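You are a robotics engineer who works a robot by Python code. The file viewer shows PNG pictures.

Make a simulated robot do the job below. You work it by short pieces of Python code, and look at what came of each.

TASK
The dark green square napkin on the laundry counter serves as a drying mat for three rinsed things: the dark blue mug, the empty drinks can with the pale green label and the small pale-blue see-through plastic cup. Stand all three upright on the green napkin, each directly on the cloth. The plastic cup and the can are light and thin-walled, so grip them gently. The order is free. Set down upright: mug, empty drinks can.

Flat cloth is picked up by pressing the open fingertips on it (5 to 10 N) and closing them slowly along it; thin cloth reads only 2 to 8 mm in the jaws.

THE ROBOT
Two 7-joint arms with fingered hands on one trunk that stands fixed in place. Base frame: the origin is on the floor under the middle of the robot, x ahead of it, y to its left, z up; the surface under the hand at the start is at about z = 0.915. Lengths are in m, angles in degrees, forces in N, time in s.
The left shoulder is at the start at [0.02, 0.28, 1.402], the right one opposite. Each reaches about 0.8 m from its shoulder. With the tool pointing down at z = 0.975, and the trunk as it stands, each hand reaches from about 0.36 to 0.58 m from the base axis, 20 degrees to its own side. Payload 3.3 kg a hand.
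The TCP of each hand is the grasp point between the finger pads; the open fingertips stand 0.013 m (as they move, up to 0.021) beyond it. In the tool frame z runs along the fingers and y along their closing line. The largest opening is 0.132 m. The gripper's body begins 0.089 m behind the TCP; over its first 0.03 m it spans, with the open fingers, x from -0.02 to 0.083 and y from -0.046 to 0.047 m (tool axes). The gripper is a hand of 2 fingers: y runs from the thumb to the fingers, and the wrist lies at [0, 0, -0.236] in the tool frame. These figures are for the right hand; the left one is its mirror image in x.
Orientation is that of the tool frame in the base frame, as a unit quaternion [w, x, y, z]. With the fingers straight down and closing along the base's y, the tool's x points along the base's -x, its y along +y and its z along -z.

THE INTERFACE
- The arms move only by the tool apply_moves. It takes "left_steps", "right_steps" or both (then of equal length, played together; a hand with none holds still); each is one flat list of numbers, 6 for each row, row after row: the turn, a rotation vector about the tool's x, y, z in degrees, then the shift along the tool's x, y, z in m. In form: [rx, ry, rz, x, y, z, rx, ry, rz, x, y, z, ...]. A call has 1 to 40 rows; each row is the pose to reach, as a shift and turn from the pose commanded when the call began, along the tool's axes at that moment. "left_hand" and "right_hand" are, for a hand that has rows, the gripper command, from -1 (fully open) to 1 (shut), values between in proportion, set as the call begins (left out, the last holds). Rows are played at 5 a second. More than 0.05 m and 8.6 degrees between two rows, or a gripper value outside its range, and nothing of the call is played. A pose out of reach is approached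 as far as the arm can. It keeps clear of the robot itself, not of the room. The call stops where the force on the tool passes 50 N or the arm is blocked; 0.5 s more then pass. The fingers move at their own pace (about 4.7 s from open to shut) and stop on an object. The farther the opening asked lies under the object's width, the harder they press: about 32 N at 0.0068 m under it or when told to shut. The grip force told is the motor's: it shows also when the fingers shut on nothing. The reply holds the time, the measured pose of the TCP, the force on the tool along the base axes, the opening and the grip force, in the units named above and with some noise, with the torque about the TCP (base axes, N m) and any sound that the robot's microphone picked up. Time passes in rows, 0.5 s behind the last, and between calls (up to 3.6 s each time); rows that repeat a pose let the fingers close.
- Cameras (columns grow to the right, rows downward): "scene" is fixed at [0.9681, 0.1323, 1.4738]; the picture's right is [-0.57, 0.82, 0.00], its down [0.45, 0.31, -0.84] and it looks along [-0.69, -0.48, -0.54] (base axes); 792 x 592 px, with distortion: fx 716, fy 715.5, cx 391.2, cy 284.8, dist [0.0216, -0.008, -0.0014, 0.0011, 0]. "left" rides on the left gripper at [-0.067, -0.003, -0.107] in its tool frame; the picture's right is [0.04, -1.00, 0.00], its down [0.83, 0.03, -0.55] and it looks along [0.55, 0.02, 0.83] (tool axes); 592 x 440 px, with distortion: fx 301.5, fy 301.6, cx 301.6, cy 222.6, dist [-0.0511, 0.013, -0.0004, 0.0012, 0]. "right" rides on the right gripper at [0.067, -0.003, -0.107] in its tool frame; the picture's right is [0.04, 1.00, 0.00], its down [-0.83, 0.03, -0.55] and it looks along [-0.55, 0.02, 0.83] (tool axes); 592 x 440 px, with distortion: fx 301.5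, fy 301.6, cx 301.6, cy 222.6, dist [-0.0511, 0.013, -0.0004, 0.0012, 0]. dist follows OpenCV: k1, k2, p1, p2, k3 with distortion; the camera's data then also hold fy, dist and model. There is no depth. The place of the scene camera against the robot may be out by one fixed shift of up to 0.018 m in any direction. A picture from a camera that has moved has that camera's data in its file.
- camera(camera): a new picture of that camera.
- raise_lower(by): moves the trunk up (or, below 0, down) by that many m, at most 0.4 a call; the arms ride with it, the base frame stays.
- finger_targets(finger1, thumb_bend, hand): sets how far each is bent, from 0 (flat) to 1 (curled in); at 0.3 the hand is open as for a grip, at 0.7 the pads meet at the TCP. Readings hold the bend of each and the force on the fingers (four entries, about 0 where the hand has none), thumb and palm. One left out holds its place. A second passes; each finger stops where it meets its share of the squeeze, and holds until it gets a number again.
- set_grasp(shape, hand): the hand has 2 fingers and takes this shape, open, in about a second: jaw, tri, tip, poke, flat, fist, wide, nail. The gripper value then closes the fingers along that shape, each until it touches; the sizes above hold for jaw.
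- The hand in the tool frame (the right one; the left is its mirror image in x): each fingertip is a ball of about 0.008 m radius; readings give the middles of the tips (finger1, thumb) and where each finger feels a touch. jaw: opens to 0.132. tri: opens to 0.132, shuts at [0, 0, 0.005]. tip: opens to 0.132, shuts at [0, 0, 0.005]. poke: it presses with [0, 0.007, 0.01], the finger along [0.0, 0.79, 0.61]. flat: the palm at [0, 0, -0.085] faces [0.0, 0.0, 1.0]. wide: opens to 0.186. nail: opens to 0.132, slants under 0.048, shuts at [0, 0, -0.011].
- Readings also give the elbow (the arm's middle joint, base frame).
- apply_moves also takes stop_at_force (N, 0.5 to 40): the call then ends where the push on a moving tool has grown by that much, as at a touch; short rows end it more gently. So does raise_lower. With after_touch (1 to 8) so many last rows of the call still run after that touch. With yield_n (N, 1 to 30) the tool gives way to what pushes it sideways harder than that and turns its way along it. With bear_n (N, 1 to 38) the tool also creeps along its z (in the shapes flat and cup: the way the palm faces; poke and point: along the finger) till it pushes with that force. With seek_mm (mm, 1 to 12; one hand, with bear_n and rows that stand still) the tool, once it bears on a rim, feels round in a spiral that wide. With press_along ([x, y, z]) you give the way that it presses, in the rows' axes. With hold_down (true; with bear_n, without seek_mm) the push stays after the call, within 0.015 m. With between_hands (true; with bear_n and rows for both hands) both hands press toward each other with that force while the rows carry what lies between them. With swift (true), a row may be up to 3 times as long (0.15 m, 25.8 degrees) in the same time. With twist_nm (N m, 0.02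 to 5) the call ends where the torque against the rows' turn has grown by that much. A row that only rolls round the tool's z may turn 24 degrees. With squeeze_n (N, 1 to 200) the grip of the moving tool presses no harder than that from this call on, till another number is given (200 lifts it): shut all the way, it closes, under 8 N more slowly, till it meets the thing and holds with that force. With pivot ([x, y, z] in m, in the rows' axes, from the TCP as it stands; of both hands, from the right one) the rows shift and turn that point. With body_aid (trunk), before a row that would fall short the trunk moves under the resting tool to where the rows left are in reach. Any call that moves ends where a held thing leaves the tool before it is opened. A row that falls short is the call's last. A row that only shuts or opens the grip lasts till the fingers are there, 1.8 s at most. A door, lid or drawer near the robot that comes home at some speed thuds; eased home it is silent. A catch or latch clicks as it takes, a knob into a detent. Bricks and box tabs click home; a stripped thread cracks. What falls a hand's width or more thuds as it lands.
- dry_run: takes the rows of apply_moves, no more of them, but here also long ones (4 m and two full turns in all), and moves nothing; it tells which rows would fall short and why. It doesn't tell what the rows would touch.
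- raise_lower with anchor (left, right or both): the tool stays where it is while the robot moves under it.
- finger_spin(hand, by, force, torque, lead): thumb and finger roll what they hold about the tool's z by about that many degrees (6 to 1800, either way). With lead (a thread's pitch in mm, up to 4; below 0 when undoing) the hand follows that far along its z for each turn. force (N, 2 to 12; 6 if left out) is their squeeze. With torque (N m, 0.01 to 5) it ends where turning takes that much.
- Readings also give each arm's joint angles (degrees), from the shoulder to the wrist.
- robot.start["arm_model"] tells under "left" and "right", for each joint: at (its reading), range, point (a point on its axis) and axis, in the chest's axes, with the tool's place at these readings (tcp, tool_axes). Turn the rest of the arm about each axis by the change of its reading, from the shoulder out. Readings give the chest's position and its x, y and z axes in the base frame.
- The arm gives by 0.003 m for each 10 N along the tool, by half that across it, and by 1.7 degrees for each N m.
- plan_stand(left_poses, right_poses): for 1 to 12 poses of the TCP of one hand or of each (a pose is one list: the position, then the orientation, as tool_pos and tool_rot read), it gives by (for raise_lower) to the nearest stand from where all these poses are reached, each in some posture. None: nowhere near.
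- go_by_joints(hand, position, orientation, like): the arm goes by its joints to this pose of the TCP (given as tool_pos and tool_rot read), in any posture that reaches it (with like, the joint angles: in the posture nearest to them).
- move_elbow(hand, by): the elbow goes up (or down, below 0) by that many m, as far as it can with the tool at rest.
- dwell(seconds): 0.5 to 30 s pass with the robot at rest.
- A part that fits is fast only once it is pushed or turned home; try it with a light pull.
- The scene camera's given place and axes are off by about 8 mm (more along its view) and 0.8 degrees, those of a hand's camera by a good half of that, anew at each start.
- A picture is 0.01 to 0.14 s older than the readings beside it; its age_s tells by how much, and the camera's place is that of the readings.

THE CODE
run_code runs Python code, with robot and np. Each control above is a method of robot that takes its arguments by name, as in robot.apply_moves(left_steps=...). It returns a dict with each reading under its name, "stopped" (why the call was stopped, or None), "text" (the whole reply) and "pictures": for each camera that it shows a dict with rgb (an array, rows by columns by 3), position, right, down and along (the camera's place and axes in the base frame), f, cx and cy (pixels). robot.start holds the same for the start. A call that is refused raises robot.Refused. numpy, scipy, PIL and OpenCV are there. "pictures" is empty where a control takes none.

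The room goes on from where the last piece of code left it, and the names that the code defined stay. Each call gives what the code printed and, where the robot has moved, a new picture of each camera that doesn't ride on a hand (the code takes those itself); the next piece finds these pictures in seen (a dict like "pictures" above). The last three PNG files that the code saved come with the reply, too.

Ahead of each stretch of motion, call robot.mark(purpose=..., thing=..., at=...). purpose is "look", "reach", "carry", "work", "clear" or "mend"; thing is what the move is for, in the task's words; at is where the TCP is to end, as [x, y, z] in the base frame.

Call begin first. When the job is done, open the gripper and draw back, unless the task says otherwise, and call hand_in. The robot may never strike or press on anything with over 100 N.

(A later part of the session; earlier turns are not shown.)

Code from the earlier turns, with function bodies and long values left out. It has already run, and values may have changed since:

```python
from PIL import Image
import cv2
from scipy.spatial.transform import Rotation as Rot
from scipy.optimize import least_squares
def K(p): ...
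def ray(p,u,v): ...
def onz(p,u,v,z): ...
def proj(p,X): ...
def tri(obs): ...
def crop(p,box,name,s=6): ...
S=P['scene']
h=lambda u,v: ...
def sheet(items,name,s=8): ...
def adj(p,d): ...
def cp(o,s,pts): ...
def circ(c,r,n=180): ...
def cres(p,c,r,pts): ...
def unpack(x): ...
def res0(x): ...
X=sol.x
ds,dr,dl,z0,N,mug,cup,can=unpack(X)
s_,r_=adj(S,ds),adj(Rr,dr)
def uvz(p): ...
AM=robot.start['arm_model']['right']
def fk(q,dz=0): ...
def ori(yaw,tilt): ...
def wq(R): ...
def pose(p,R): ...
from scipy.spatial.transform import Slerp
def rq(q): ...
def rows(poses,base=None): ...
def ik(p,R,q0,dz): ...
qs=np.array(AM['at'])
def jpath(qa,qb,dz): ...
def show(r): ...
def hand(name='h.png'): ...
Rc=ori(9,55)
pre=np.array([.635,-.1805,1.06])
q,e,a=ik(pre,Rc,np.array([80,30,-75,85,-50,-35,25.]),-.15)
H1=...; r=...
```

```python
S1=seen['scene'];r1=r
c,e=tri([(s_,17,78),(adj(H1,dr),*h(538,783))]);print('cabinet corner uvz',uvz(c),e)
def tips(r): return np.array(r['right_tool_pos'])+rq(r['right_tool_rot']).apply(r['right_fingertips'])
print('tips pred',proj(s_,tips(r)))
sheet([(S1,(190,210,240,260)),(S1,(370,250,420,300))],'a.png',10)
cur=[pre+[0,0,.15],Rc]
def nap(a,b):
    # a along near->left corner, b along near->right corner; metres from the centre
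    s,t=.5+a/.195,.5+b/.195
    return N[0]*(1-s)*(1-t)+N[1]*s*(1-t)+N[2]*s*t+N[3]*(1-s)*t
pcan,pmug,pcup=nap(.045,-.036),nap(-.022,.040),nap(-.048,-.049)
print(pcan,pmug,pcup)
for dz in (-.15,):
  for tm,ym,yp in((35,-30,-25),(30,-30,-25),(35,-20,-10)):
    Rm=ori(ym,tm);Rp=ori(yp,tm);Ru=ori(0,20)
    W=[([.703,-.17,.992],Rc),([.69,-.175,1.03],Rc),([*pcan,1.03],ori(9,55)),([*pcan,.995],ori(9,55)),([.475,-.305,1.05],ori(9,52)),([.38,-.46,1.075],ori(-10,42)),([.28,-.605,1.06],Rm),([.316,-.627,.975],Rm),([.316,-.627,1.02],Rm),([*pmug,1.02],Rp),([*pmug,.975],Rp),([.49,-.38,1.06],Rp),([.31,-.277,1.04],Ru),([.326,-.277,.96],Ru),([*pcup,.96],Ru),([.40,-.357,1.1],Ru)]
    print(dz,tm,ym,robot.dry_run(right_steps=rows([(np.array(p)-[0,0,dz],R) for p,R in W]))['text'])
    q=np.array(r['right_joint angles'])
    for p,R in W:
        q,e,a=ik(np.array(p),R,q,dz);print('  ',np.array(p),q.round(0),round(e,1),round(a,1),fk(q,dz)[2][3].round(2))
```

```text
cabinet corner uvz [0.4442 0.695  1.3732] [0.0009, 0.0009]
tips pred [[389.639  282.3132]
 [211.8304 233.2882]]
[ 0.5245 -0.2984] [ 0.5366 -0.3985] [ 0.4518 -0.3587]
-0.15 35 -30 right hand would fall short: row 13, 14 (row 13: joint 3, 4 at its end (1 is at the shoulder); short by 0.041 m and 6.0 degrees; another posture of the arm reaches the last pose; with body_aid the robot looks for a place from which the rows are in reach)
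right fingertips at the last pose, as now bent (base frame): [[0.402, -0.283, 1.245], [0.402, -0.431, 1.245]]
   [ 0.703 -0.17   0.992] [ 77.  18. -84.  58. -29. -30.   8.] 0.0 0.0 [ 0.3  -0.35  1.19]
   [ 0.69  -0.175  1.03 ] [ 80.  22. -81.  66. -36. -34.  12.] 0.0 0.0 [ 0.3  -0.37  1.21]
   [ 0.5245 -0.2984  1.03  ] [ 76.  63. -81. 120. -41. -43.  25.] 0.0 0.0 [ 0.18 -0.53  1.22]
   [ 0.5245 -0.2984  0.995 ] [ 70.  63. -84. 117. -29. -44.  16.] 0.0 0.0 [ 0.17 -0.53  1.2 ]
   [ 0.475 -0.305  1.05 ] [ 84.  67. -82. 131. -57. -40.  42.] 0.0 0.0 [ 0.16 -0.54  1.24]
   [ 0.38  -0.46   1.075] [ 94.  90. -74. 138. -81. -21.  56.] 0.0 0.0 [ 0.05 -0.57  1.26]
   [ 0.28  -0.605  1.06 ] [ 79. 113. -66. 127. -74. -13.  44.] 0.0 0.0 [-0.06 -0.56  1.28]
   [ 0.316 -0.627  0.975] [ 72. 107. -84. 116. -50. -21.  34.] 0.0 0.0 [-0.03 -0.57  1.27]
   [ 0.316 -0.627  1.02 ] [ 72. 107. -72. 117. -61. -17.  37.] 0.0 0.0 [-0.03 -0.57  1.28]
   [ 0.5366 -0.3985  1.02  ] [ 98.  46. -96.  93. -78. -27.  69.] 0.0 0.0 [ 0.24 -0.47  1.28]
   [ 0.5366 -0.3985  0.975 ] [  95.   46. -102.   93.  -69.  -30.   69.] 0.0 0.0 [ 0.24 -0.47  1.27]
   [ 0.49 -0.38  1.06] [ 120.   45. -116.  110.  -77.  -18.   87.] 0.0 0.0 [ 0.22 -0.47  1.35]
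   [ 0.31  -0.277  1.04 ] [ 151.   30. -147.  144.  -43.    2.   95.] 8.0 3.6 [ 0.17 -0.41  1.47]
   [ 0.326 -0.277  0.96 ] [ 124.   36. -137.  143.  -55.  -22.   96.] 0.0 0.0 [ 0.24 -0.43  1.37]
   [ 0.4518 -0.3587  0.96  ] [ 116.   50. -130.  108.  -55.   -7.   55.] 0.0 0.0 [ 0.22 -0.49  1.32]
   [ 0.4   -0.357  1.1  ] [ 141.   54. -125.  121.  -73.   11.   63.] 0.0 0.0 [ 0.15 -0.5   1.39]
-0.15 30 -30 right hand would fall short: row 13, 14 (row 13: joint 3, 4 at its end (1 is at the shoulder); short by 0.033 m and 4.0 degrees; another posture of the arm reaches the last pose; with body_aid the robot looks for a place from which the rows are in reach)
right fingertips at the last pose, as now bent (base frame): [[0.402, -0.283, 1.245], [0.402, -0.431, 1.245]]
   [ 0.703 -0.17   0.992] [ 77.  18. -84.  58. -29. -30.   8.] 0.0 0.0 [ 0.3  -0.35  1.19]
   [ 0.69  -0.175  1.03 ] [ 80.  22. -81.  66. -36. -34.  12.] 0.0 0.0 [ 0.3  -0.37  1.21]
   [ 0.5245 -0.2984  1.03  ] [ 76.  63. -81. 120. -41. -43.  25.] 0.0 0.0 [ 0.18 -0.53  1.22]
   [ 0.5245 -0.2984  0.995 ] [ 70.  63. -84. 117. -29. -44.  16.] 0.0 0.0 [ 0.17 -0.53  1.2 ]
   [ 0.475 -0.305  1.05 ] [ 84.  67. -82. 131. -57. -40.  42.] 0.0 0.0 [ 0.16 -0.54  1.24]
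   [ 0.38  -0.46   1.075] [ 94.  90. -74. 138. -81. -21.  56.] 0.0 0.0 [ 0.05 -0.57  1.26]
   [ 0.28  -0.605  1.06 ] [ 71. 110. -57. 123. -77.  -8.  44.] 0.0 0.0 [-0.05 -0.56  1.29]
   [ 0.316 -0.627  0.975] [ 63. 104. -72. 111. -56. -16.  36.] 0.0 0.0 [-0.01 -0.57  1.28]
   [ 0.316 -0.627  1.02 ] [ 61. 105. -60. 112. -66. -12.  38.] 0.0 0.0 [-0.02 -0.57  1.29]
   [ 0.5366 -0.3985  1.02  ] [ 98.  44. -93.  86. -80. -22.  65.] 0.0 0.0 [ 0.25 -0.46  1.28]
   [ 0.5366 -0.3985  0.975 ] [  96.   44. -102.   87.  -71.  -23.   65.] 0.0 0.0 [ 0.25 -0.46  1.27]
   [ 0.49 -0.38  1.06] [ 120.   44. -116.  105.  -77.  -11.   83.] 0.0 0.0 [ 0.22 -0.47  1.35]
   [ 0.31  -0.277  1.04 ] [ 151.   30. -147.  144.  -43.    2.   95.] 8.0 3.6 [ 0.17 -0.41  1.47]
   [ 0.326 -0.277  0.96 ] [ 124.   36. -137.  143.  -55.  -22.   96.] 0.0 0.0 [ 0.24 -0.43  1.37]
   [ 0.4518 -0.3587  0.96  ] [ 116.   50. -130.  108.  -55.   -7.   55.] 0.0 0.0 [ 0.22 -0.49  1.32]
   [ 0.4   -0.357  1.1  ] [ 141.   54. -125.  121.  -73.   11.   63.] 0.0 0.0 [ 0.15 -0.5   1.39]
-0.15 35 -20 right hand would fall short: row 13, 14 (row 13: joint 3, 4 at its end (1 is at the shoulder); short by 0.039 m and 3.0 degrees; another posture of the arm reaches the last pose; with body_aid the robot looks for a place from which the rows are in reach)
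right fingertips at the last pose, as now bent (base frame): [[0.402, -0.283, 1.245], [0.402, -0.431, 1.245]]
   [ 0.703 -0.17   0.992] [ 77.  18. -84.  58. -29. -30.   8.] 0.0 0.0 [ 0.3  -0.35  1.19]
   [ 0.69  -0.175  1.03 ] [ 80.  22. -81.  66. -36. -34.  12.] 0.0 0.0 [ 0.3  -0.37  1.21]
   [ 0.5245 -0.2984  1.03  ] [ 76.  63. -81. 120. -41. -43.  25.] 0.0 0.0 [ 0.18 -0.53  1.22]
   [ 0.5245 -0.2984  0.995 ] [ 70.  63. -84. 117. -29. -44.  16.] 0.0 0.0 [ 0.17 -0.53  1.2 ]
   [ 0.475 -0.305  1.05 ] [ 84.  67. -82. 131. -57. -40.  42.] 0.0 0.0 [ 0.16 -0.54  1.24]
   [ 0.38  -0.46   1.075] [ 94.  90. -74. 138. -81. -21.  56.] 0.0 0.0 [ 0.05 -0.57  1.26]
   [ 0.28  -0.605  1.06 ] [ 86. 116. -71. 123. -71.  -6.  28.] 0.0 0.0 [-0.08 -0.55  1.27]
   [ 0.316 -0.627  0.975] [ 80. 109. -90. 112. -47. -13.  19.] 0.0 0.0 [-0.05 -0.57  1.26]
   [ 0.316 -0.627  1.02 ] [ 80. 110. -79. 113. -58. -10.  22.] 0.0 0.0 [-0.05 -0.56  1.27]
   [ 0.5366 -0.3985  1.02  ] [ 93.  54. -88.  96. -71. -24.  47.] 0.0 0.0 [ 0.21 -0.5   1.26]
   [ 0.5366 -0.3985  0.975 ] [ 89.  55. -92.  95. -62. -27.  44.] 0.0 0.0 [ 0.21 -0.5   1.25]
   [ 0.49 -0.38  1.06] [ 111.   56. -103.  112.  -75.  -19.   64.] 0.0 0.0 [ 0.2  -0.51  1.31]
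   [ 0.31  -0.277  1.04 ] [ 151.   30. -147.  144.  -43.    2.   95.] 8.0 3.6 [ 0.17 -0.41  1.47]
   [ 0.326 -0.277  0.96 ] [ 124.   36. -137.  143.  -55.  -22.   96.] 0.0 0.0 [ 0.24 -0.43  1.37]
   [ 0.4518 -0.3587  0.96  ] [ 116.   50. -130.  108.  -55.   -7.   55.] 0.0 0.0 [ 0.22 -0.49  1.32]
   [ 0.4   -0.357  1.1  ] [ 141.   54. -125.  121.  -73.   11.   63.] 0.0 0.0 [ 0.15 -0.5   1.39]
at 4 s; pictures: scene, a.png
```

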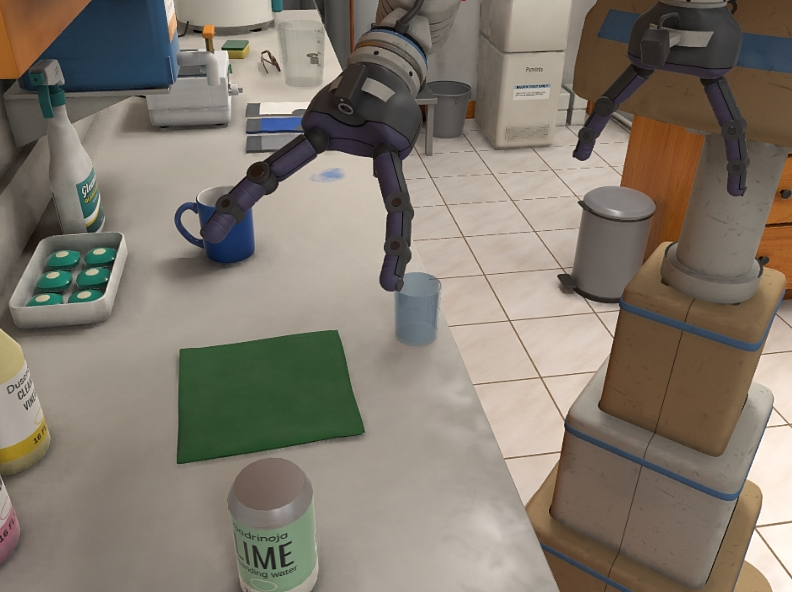

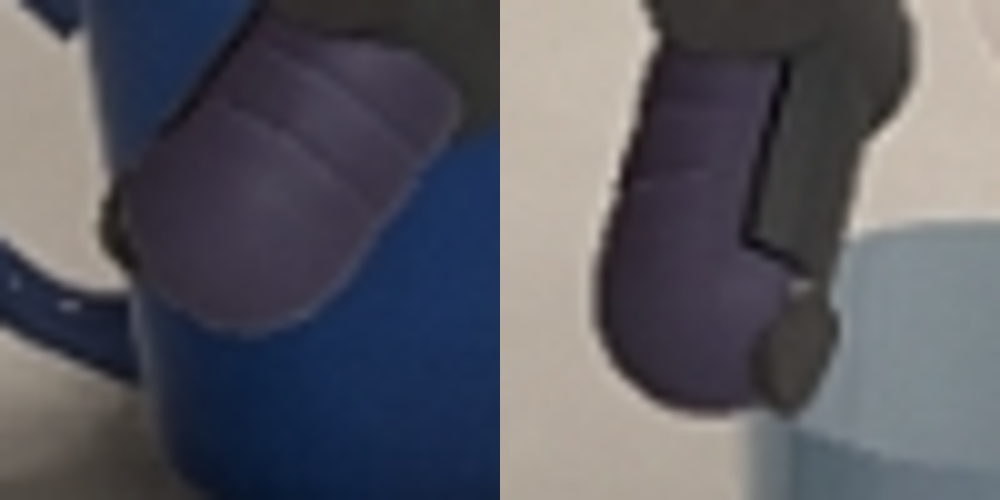

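```python
r=robot.raise_lower(by=-.15);show(r);r2=r;H2=hand()
def overlay(p,circs,name,s=2):
    im=np.array(Image.fromarray(p['rgb']).resize((p['rgb'].shape[1]*s,p['rgb'].shape[0]*s),Image.LANCZOS))
    for c,rr in circs:
        for u,v in proj(p,circ(c,rr,60)):
            if abs(u)<3000 and abs(v)<3000: cv2.circle(im,(int(round((u+.5)*s-.5)),int(round((v+.5)*s-.5))),1,(255,0,0),-1)
    Image.fromarray(im).save(name)
overlay(adj(H2,dr),[(can[:3],can[3]),([can[0],can[1],can[2]-.013],can[4])],'h.png')
```

```text
{'stopped': None, 'time': 6.2, 'left_tool_pos': [0.2817, -0.036, 1.0448], 'right_tool_pos': [0.6361, -0.1802, 1.0606], 'right_tool_rot': [0.46, -0.07, 0.885, 0.036], 'right_force': [0.5, -0.3, 0.3], 'right_moment': [0.02, 0.02, -0.03], 'right_gripper_width': 0.1318, 'right_grip_force': 0.1, 'right_shape': 'jaw', 'right_bend': [0.3, 0.3], 'right_finger forces': [0.0, 0.0, 0.0, 0.0, 0.0, 0.1], 'right_fingertips': [[0.0005, 0.0747, 0.0054], [-0.0009, -0.0742, 0.0047]], 'right_joint angles': [67.8, 26.8, -52.8, 87.9, -55.7, -52.9, 10.5], 'right_elbow': [0.2766, -0.3915, 1.1626], 'chest position': [0.0074, -0.0023, 1.2519]}
[]
at 6 s; pictures: scene, h.png
```

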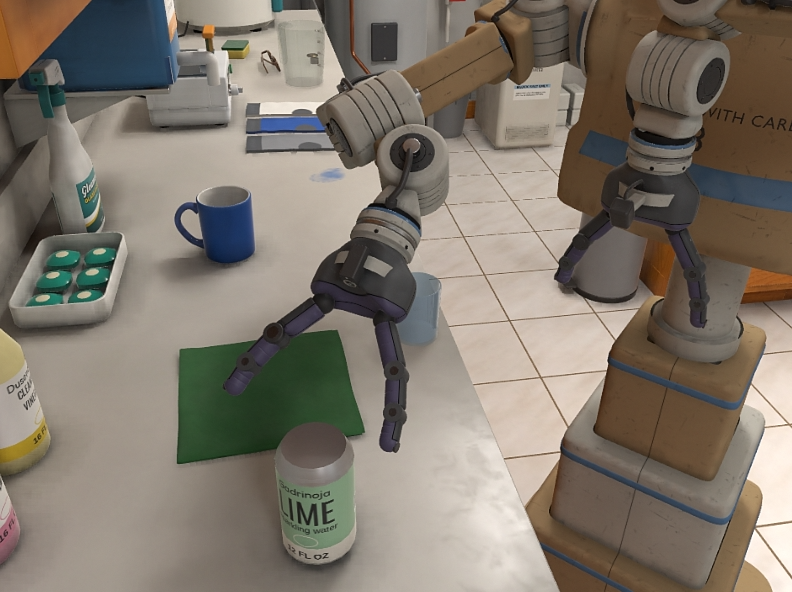

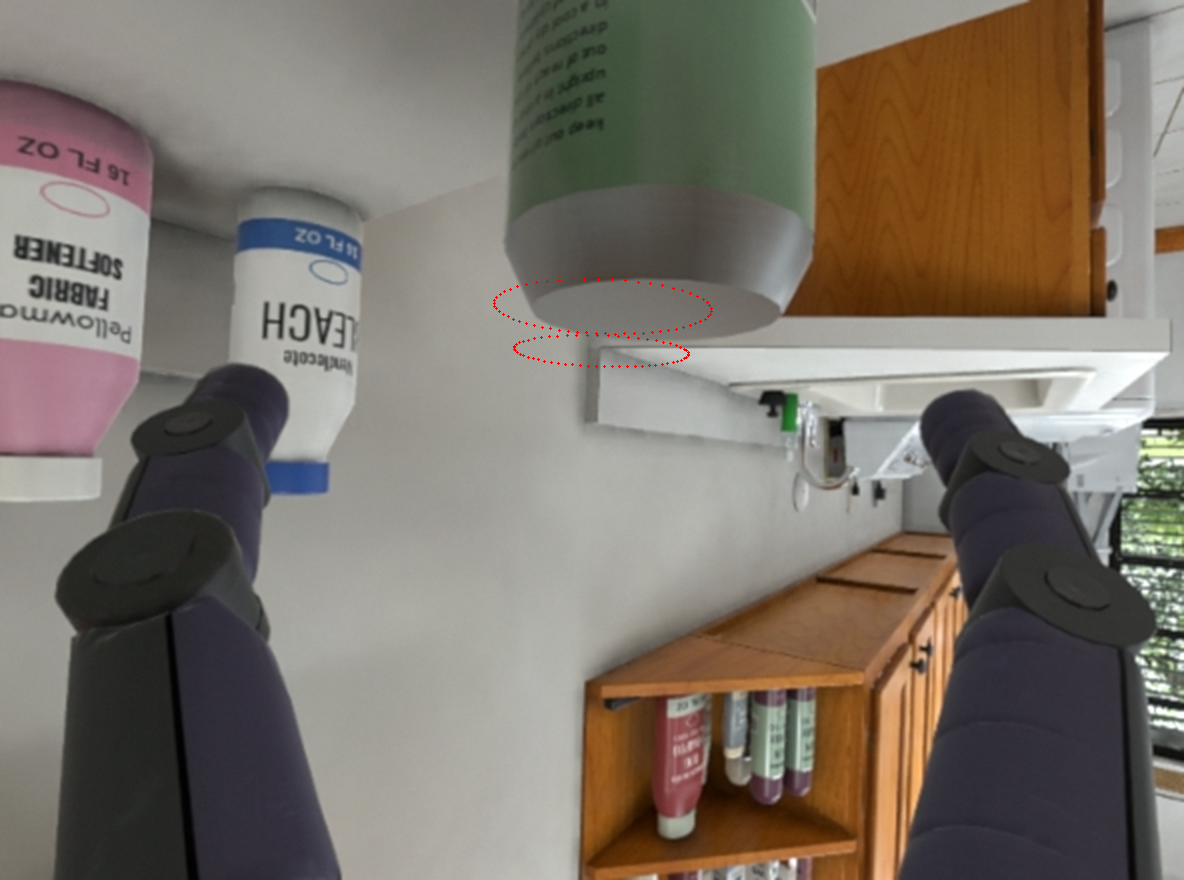

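```python
S2a=seen['scene'];S2=robot.camera(camera='scene')['pictures']['scene'];H2b=hand()
print(np.abs(cv2.blur(S2a['rgb'],(3,3)).astype(int)-cv2.blur(S2['rgb'],(3,3)))[410:580,260:370].max(),np.abs(cv2.blur(H2['rgb'],(3,3)).astype(int)-cv2.blur(H2b['rgb'],(3,3)))[0:180,240:420].max())
crop(S2,(210,360,420,580),'a.png',6)
d=np.abs(cv2.blur(S2['rgb'],(3,3)).astype(int)-cv2.blur(S['rgb'],(3,3))).sum(2);Image.fromarray(np.clip(d*3,0,255).astype('uint8')).save('b.png')
crop(H2b,(230,0,430,190),'h.png',5)
```

```text
2 31
at 6 s; pictures: a.png, b.png, h.png
```

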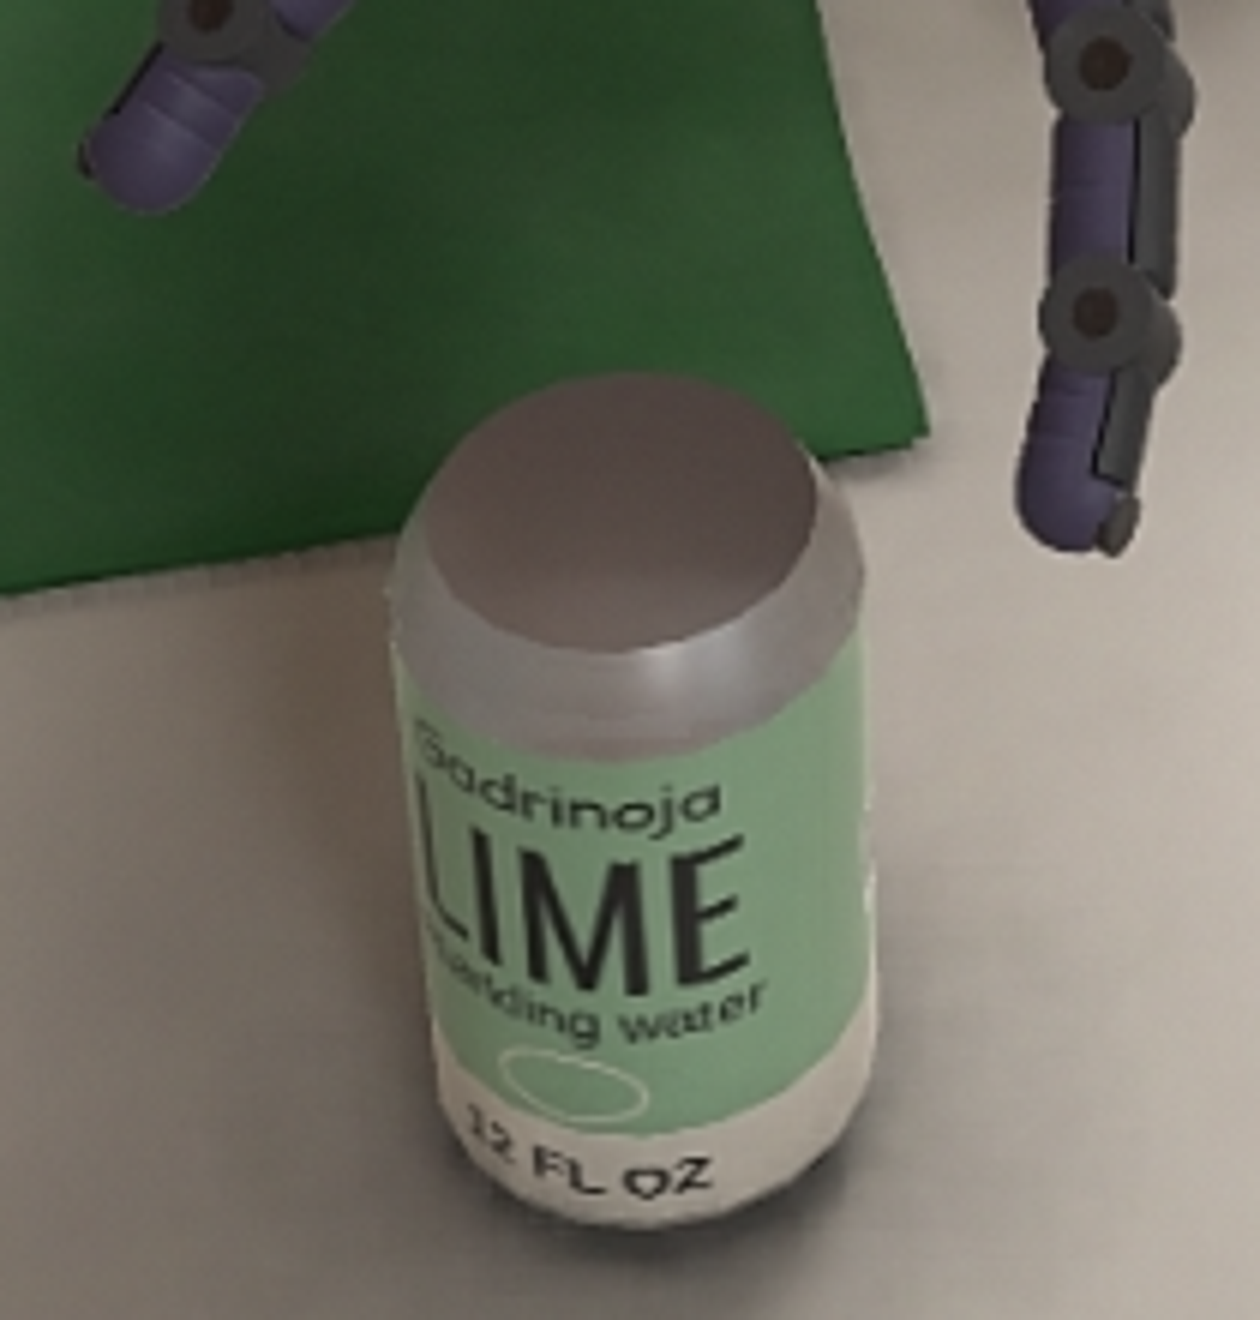

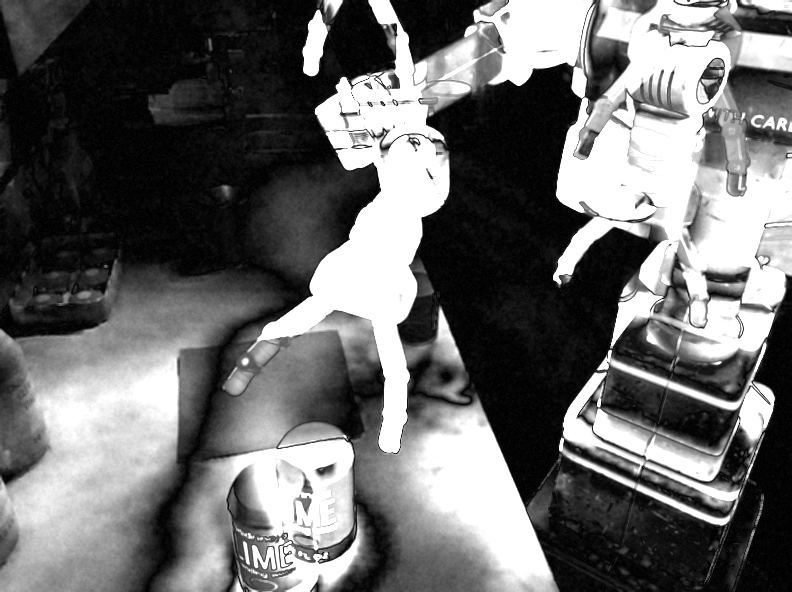

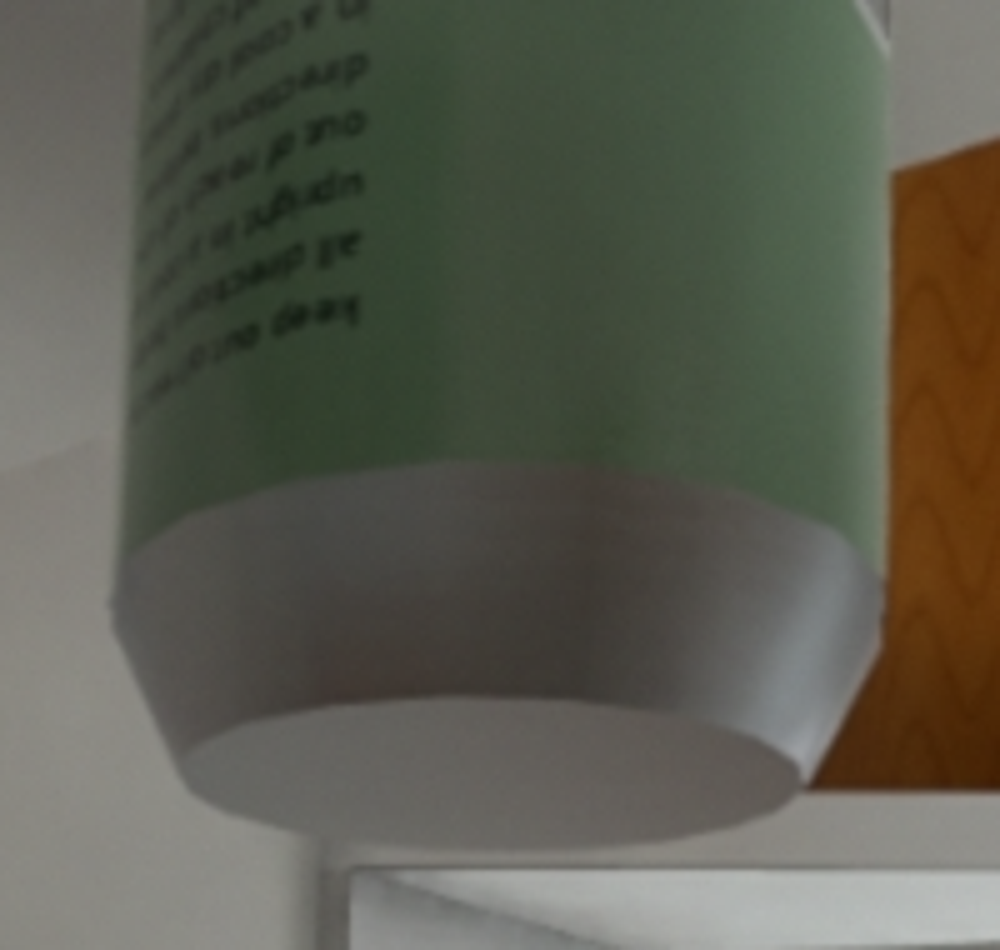

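```python
can2S=cp((210,360),6,[(423,520),(460,440),(540,388),(640,370),(750,398),(816,490),(780,585),(700,635),(610,652),(480,615)])
can2H=cp((230,0),5,[(182,770),(260,722),(380,699),(500,695),(640,708),(760,745),(806,783),(720,830),(520,850),(300,830)])
can2Hsh=cp((230,0),5,[(111,612),(884,628)])
def res1(x):
    s=adj(S,x[:6]);hh=adj(H2b,x[6:12]);c=[x[41],x[42],x[38]]
    return np.r_[res0(x[:41]),(proj(s,tips(r1))-[(391,279.3),(214,231)]).ravel()/1.5,(proj(s,tips(r2))-cp((210,360),6,[(1078,492),(150,155)])).ravel()/1.5,
      cres(s,c,x[39],can2S),cres(hh,c,x[39],can2H)/2,cres(hh,[c[0],c[1],c[2]-.013],x[40],can2Hsh)/2]
sol=least_squares(res1,np.r_[X,.65,-.165],x_scale=.01);X1=sol.x
for n,v in zip('ds dr dl z0 N mug cup can'.split(),unpack(X1)):print(n,v)
print(X1[41:],sol.cost,sol.fun[-30:])
ds,dr,dl,z0,N,mug,cup,can=unpack(X1);s_=adj(S,ds);can=np.r_[X1[41:],can[2:]]
```

```text
ds [-0.002   0.0115  0.0088  0.0162 -0.0032 -0.0159]
dr [-0.0011  0.0015  0.0077 -0.0044  0.0019  0.0008]
dl [-0.0002 -0.0019  0.0051  0.0029 -0.0019 -0.0062]
z0 0.9154213250003224
N [[ 0.3817 -0.3625]
 [ 0.5148 -0.2178]
 [ 0.6603 -0.3462]
 [ 0.5307 -0.4918]]
mug [ 0.3166 -0.6267  1.0107  0.039 ]
cup [ 0.3261 -0.2766  0.9909  0.0294  0.0275]
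can [ 0.7006 -0.1688  1.0361  0.0268  0.0334]
[ 0.6486 -0.1677] 20.40918070293329 [-0.5349  0.3105 -0.8778 -0.1375 -0.0549  0.5795 -0.2471  0.0812  0.5694
  0.2261  0.1462  0.1195 -0.1348 -0.4693 -0.0618  0.0453  0.2031  0.0326
  0.3318 -0.1008  0.2874  0.3674  0.2628 -0.1269  1.2737  0.437   0.2381
  0.1329  0.5311  0.7727]
at 6 s; pictures: none, as the robot has not moved
```

```python
from scipy.interpolate import PchipInterpolator
def gv(w): return float(1-2*w/.132)
def path(wps,v=.16,w=30,n=None):
    Ps=np.array([cur[0]]+[np.array(p,float) for p,R in wps]);Rs=Rot.concatenate([cur[1]]+[R for p,R in wps])
    dt=[max(np.linalg.norm(Ps[i+1]-Ps[i])/v,np.degrees((Rs[i].inv()*Rs[i+1]).magnitude())/w,1e-3) for i in range(len(wps))]
    T=np.r_[0,np.cumsum(dt)];n=n or max(2,int(np.ceil(T[-1]*5*1.3)))
    s=np.arange(1,n+1)/n;s=.4*s+.6*(3*s**2-2*s**3);t=np.clip(s*T[-1],0,T[-1])
    f=PchipInterpolator(T,Ps);g=Slerp(T,Rs)
    return [(f(x),g(x)) for x in t]
def go(ps,**k):
    global cur
    r=robot.apply_moves(right_steps=rows(ps),**k)
    cur=[np.array(ps[-1][0]),ps[-1][1]]
    if r['stopped'] or np.linalg.norm(cur[0]-r['right_tool_pos'])>.004: cur=[np.array(r['right_tool_pos']),rq(r['right_tool_rot'])];print('resync')
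    show(r);return r
cur=[np.array(r2['right_tool_pos']),Rc]
fw=np.array([np.cos(np.radians(9)),np.sin(np.radians(9)),0])
g=np.array([can[0],can[1],.99])+.005*fw
robot.mark(purpose='reach',thing='empty drinks can',at=g.tolist())
r=go(path([(g+[-.005,-.002,.035],Rc),(g,Rc)],n=6),right_hand=gv(.088),squeeze_n=8)
H3=hand();overlay(adj(H3,dr),[(can[:3],can[3]),([can[0],can[1],can[2]-.013],can[4])],'h.png')
```

```text
{'stopped': None, 'time': 7.9, 'left_tool_pos': [0.2819, -0.0361, 1.0426], 'right_tool_pos': [0.6523, -0.1677, 0.99], 'right_tool_rot': [0.46, -0.07, 0.885, 0.035], 'right_force': [-0.6, -0.2, 0.5], 'right_moment': [0.01, 0.04, 0.01], 'right_gripper_width': 0.0883, 'right_grip_force': 0.1, 'right_shape': 'jaw', 'right_bend': [0.44, 0.43], 'right_finger forces': [0.0, 0.0, 0.1, 0.0, 0.0, 0.0], 'right_fingertips': [[0.0005, 0.0517, 0.0061], [0.0001, -0.0532, 0.0042]], 'right_joint angles': [63.5, 25.1, -63.7, 80.0, -32.9, -48.7, -1.9], 'right_elbow': [0.275, -0.3826, 1.1394], "right joints allow a turn about the tool's z of": [190.0, -230.0], 'chest position': [0.0076, -0.0023, 1.2518]}
["right joints allow a turn about the tool's z of: [190.0, -230.0]"]
at 8 s; pictures: scene, h.png
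```

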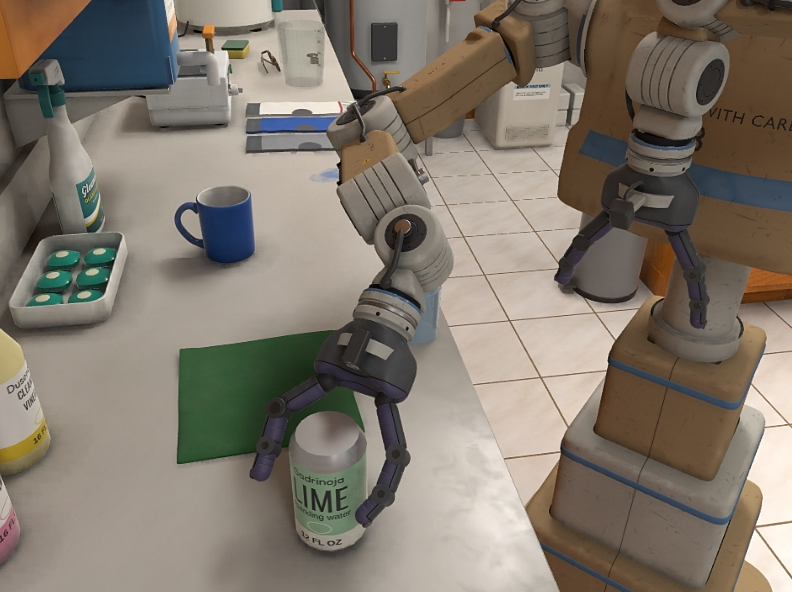

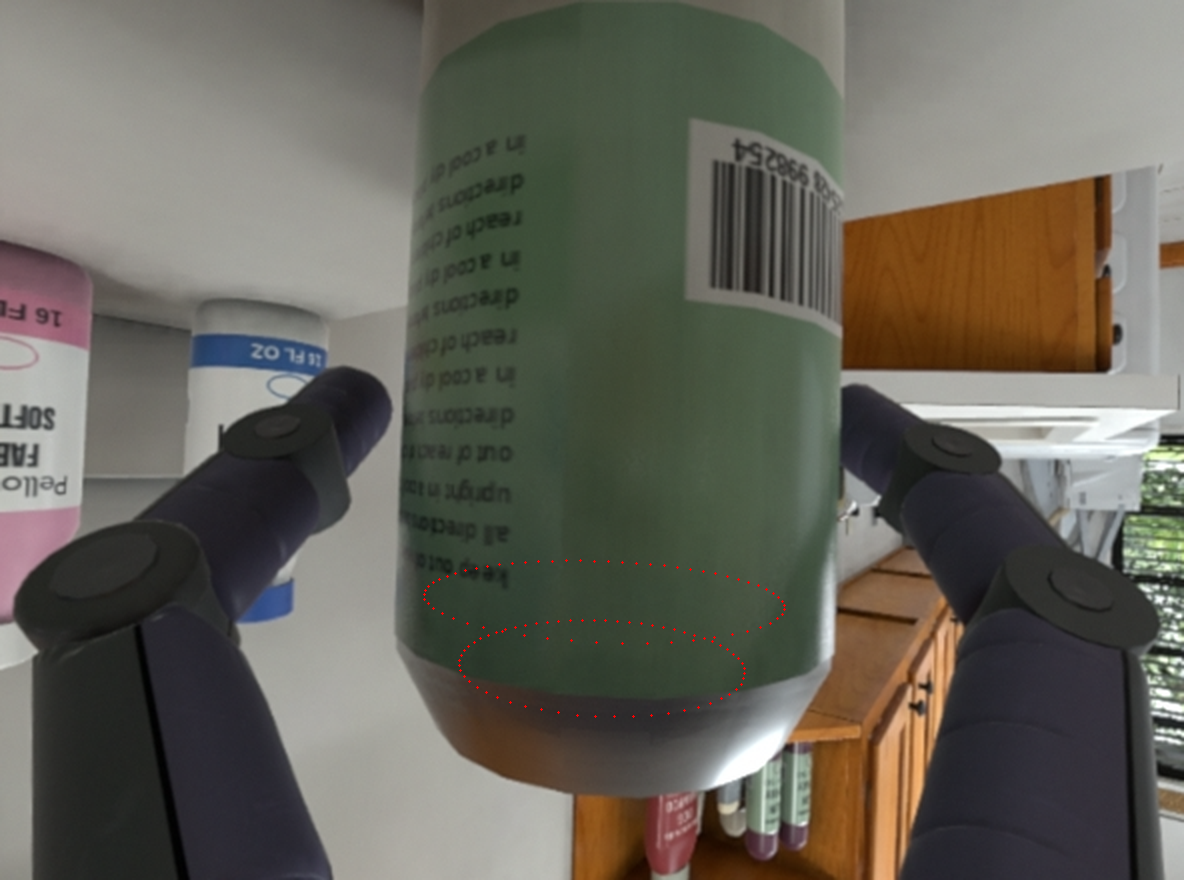

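```python
r3=r
S3=robot.camera(camera='scene')['pictures']['scene'];H3b=hand()
print(H2['age_s'],H2b['age_s'],H3['age_s'],H3b['age_s'])
def shift(a,b,box):
    f=lambda p:cv2.cvtColor(p['rgb'],cv2.COLOR_RGB2GRAY)[box[1]:box[3],box[0]:box[2]].astype('float32')
    return cv2.findTransformECC(f(a),f(b),np.eye(2,3,dtype='float32'),cv2.MOTION_TRANSLATION)[1][:,2]
print('earlier',shift(H2,H2b,(240,0,420,140)),shift(H2,H2b,(110,90,190,250)),'now',shift(H3,H3b,(335,50,425,170)),shift(H3,H3b,(90,140,170,185)))
crop(S3,(235,390,425,570),'a.png',6)
```

```text
0.098 0.098 0.126 0.126
earlier [0.0089 0.0005] [-0.004   0.0025] now [-0.0037  0.0011] [-0.004   0.0065]
at 8 s; pictures: h.png, a.png
```

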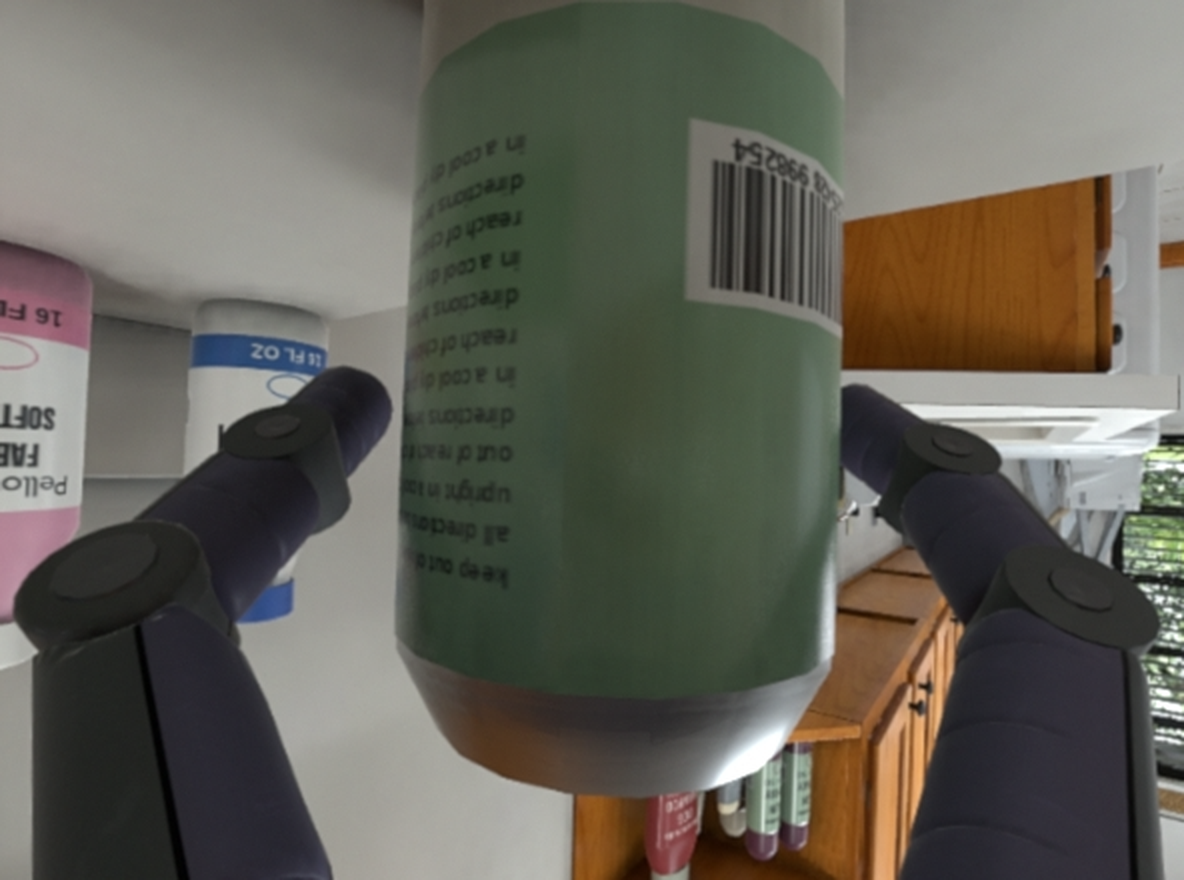

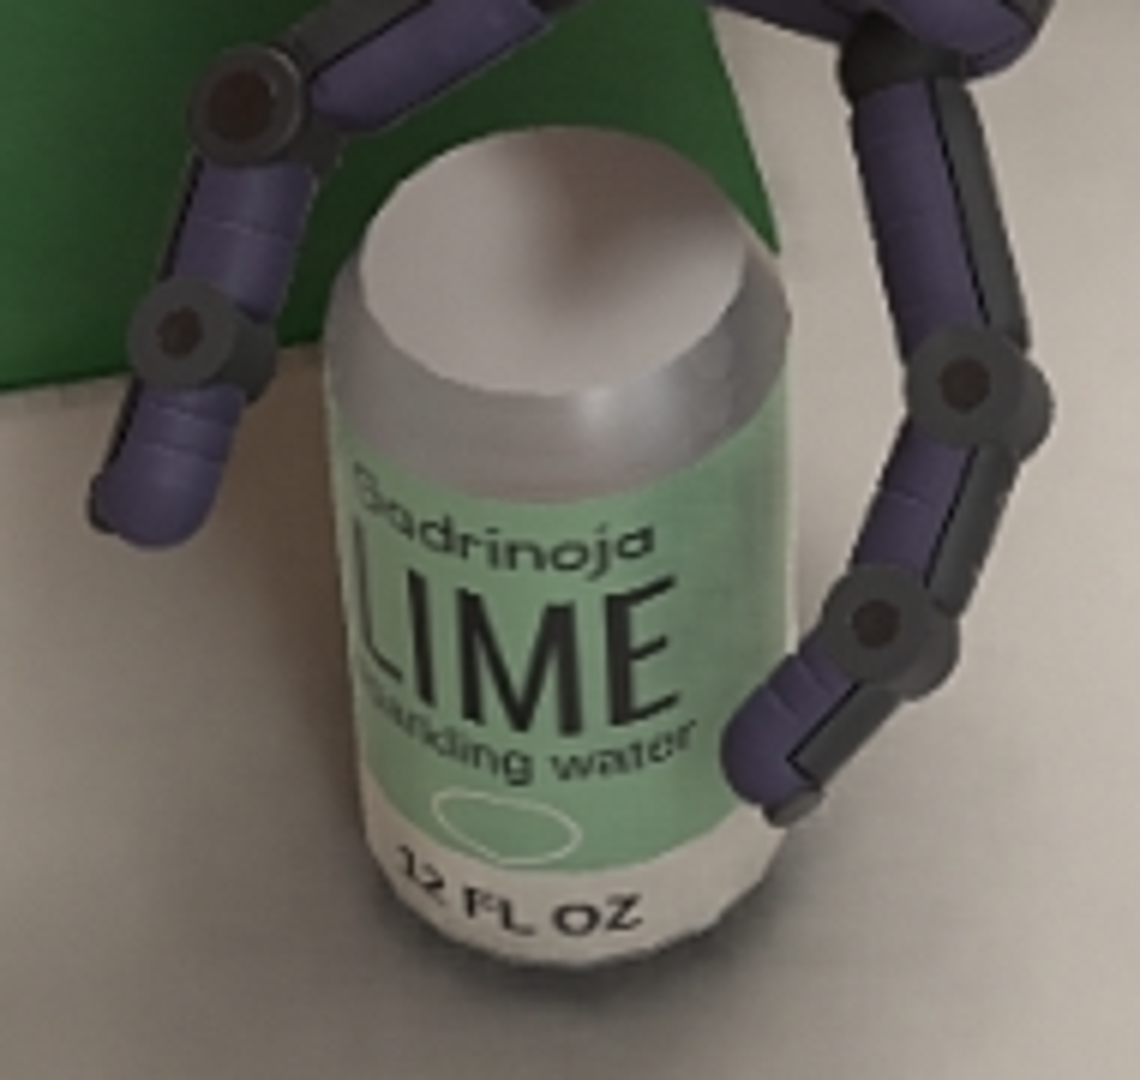

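```python
can3S=cp((235,390),6,[(360,265),(400,187),(480,141),(570,124),(680,149),(746,235),(712,325),(630,380),(540,395),(420,360)])
can3Hsh=[h(396,643),h(833,657)]
def res2(x):
    s=adj(S,x[:6]);hh=adj(H3b,x[6:12]);c=[x[43],x[44],x[38]]
    return np.r_[res1(x[:43]),(proj(s,tips(r3))-cp((235,390),6,[(772,755),(155,495)])).ravel()/1.5,cres(s,c,x[39],can3S),cres(hh,[c[0],c[1],c[2]-.013],x[40],can3Hsh)/2,cres(hh,c,x[39],[h(620,794)])/2]
sol=least_squares(res2,np.r_[X1,.63,-.167],x_scale=.01);X2=sol.x
print(X2[41:],X2[36:41],sol.cost,sol.fun[-17:])
ds,dr,dl,z0,N,mug,cup,can=unpack(X2);s_=adj(S,ds);can=np.r_[X2[43:],can[2:]];print(z0,mug,cup,can)
g=np.array([can[0],can[1],.992])-.002*fw
robot.mark(purpose='reach',thing='empty drinks can',at=g.tolist())
r=go(path([(g,Rc)],n=3));r4=r
H4=hand();overlay(adj(H4,dr),[(can[:3],can[3]),([can[0],can[1],can[2]-.013],can[4])],'h.png')
def scene(): return adj(robot.camera(camera='scene')['pictures']['scene'],ds)
overlay(scene(),[(can[:3],can[3]),(mug[:3],mug[3]),(cup[:3],cup[3])],'a.png');print(tips(r).mean(0))
```

```text
[ 0.6478 -0.168   0.6302 -0.1688] [ 0.6997 -0.1695  1.0361  0.0268  0.0334] 26.816379747452167 [ 0.5911  0.3245 -0.722  -1.0844  0.0848 -0.6073 -0.8614 -0.325   0.1754
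  0.3419  0.0977  0.6794  0.6988  0.0793 -1.1057  0.3908 -0.774 ]
0.9158779319872266 [ 0.3166 -0.6259  1.0113  0.0389] [ 0.326  -0.277   0.991   0.0294  0.0276] [ 0.6302 -0.1688  1.0361  0.0268  0.0334]
{'stopped': None, 'time': 8.8, 'left_tool_pos': [0.282, -0.036, 1.0425], 'right_tool_pos': [0.6272, -0.1697, 0.9919], 'right_tool_rot': [0.46, -0.07, 0.885, 0.036], 'right_force': [-0.1, 1.0, 0.3], 'right_moment': [0.01, 0.0, -0.01], 'right_gripper_width': 0.0886, 'right_grip_force': 0.1, 'right_shape': 'jaw', 'right_bend': [0.44, 0.43], 'right_finger forces': [0.1, 0.0, 0.0, 0.1, 0.0, 0.0], 'right_fingertips': [[-0.0004, 0.0519, 0.0055], [0.0001, -0.0532, 0.0042]], 'right_joint angles': [61.2, 28.1, -62.1, 88.3, -36.1, -53.0, 1.6], 'right_elbow': [0.2637, -0.3936, 1.1331], "right joints allow a turn about the tool's z of": [190.0, -240.0], 'chest position': [0.0074, -0.0023, 1.2518]}
["right joints allow a turn about the tool's z of: [190.0, -240.0]"]
[ 0.6313 -0.1697  0.9892]
at 9 s; pictures: scene, h.png, a.png
```

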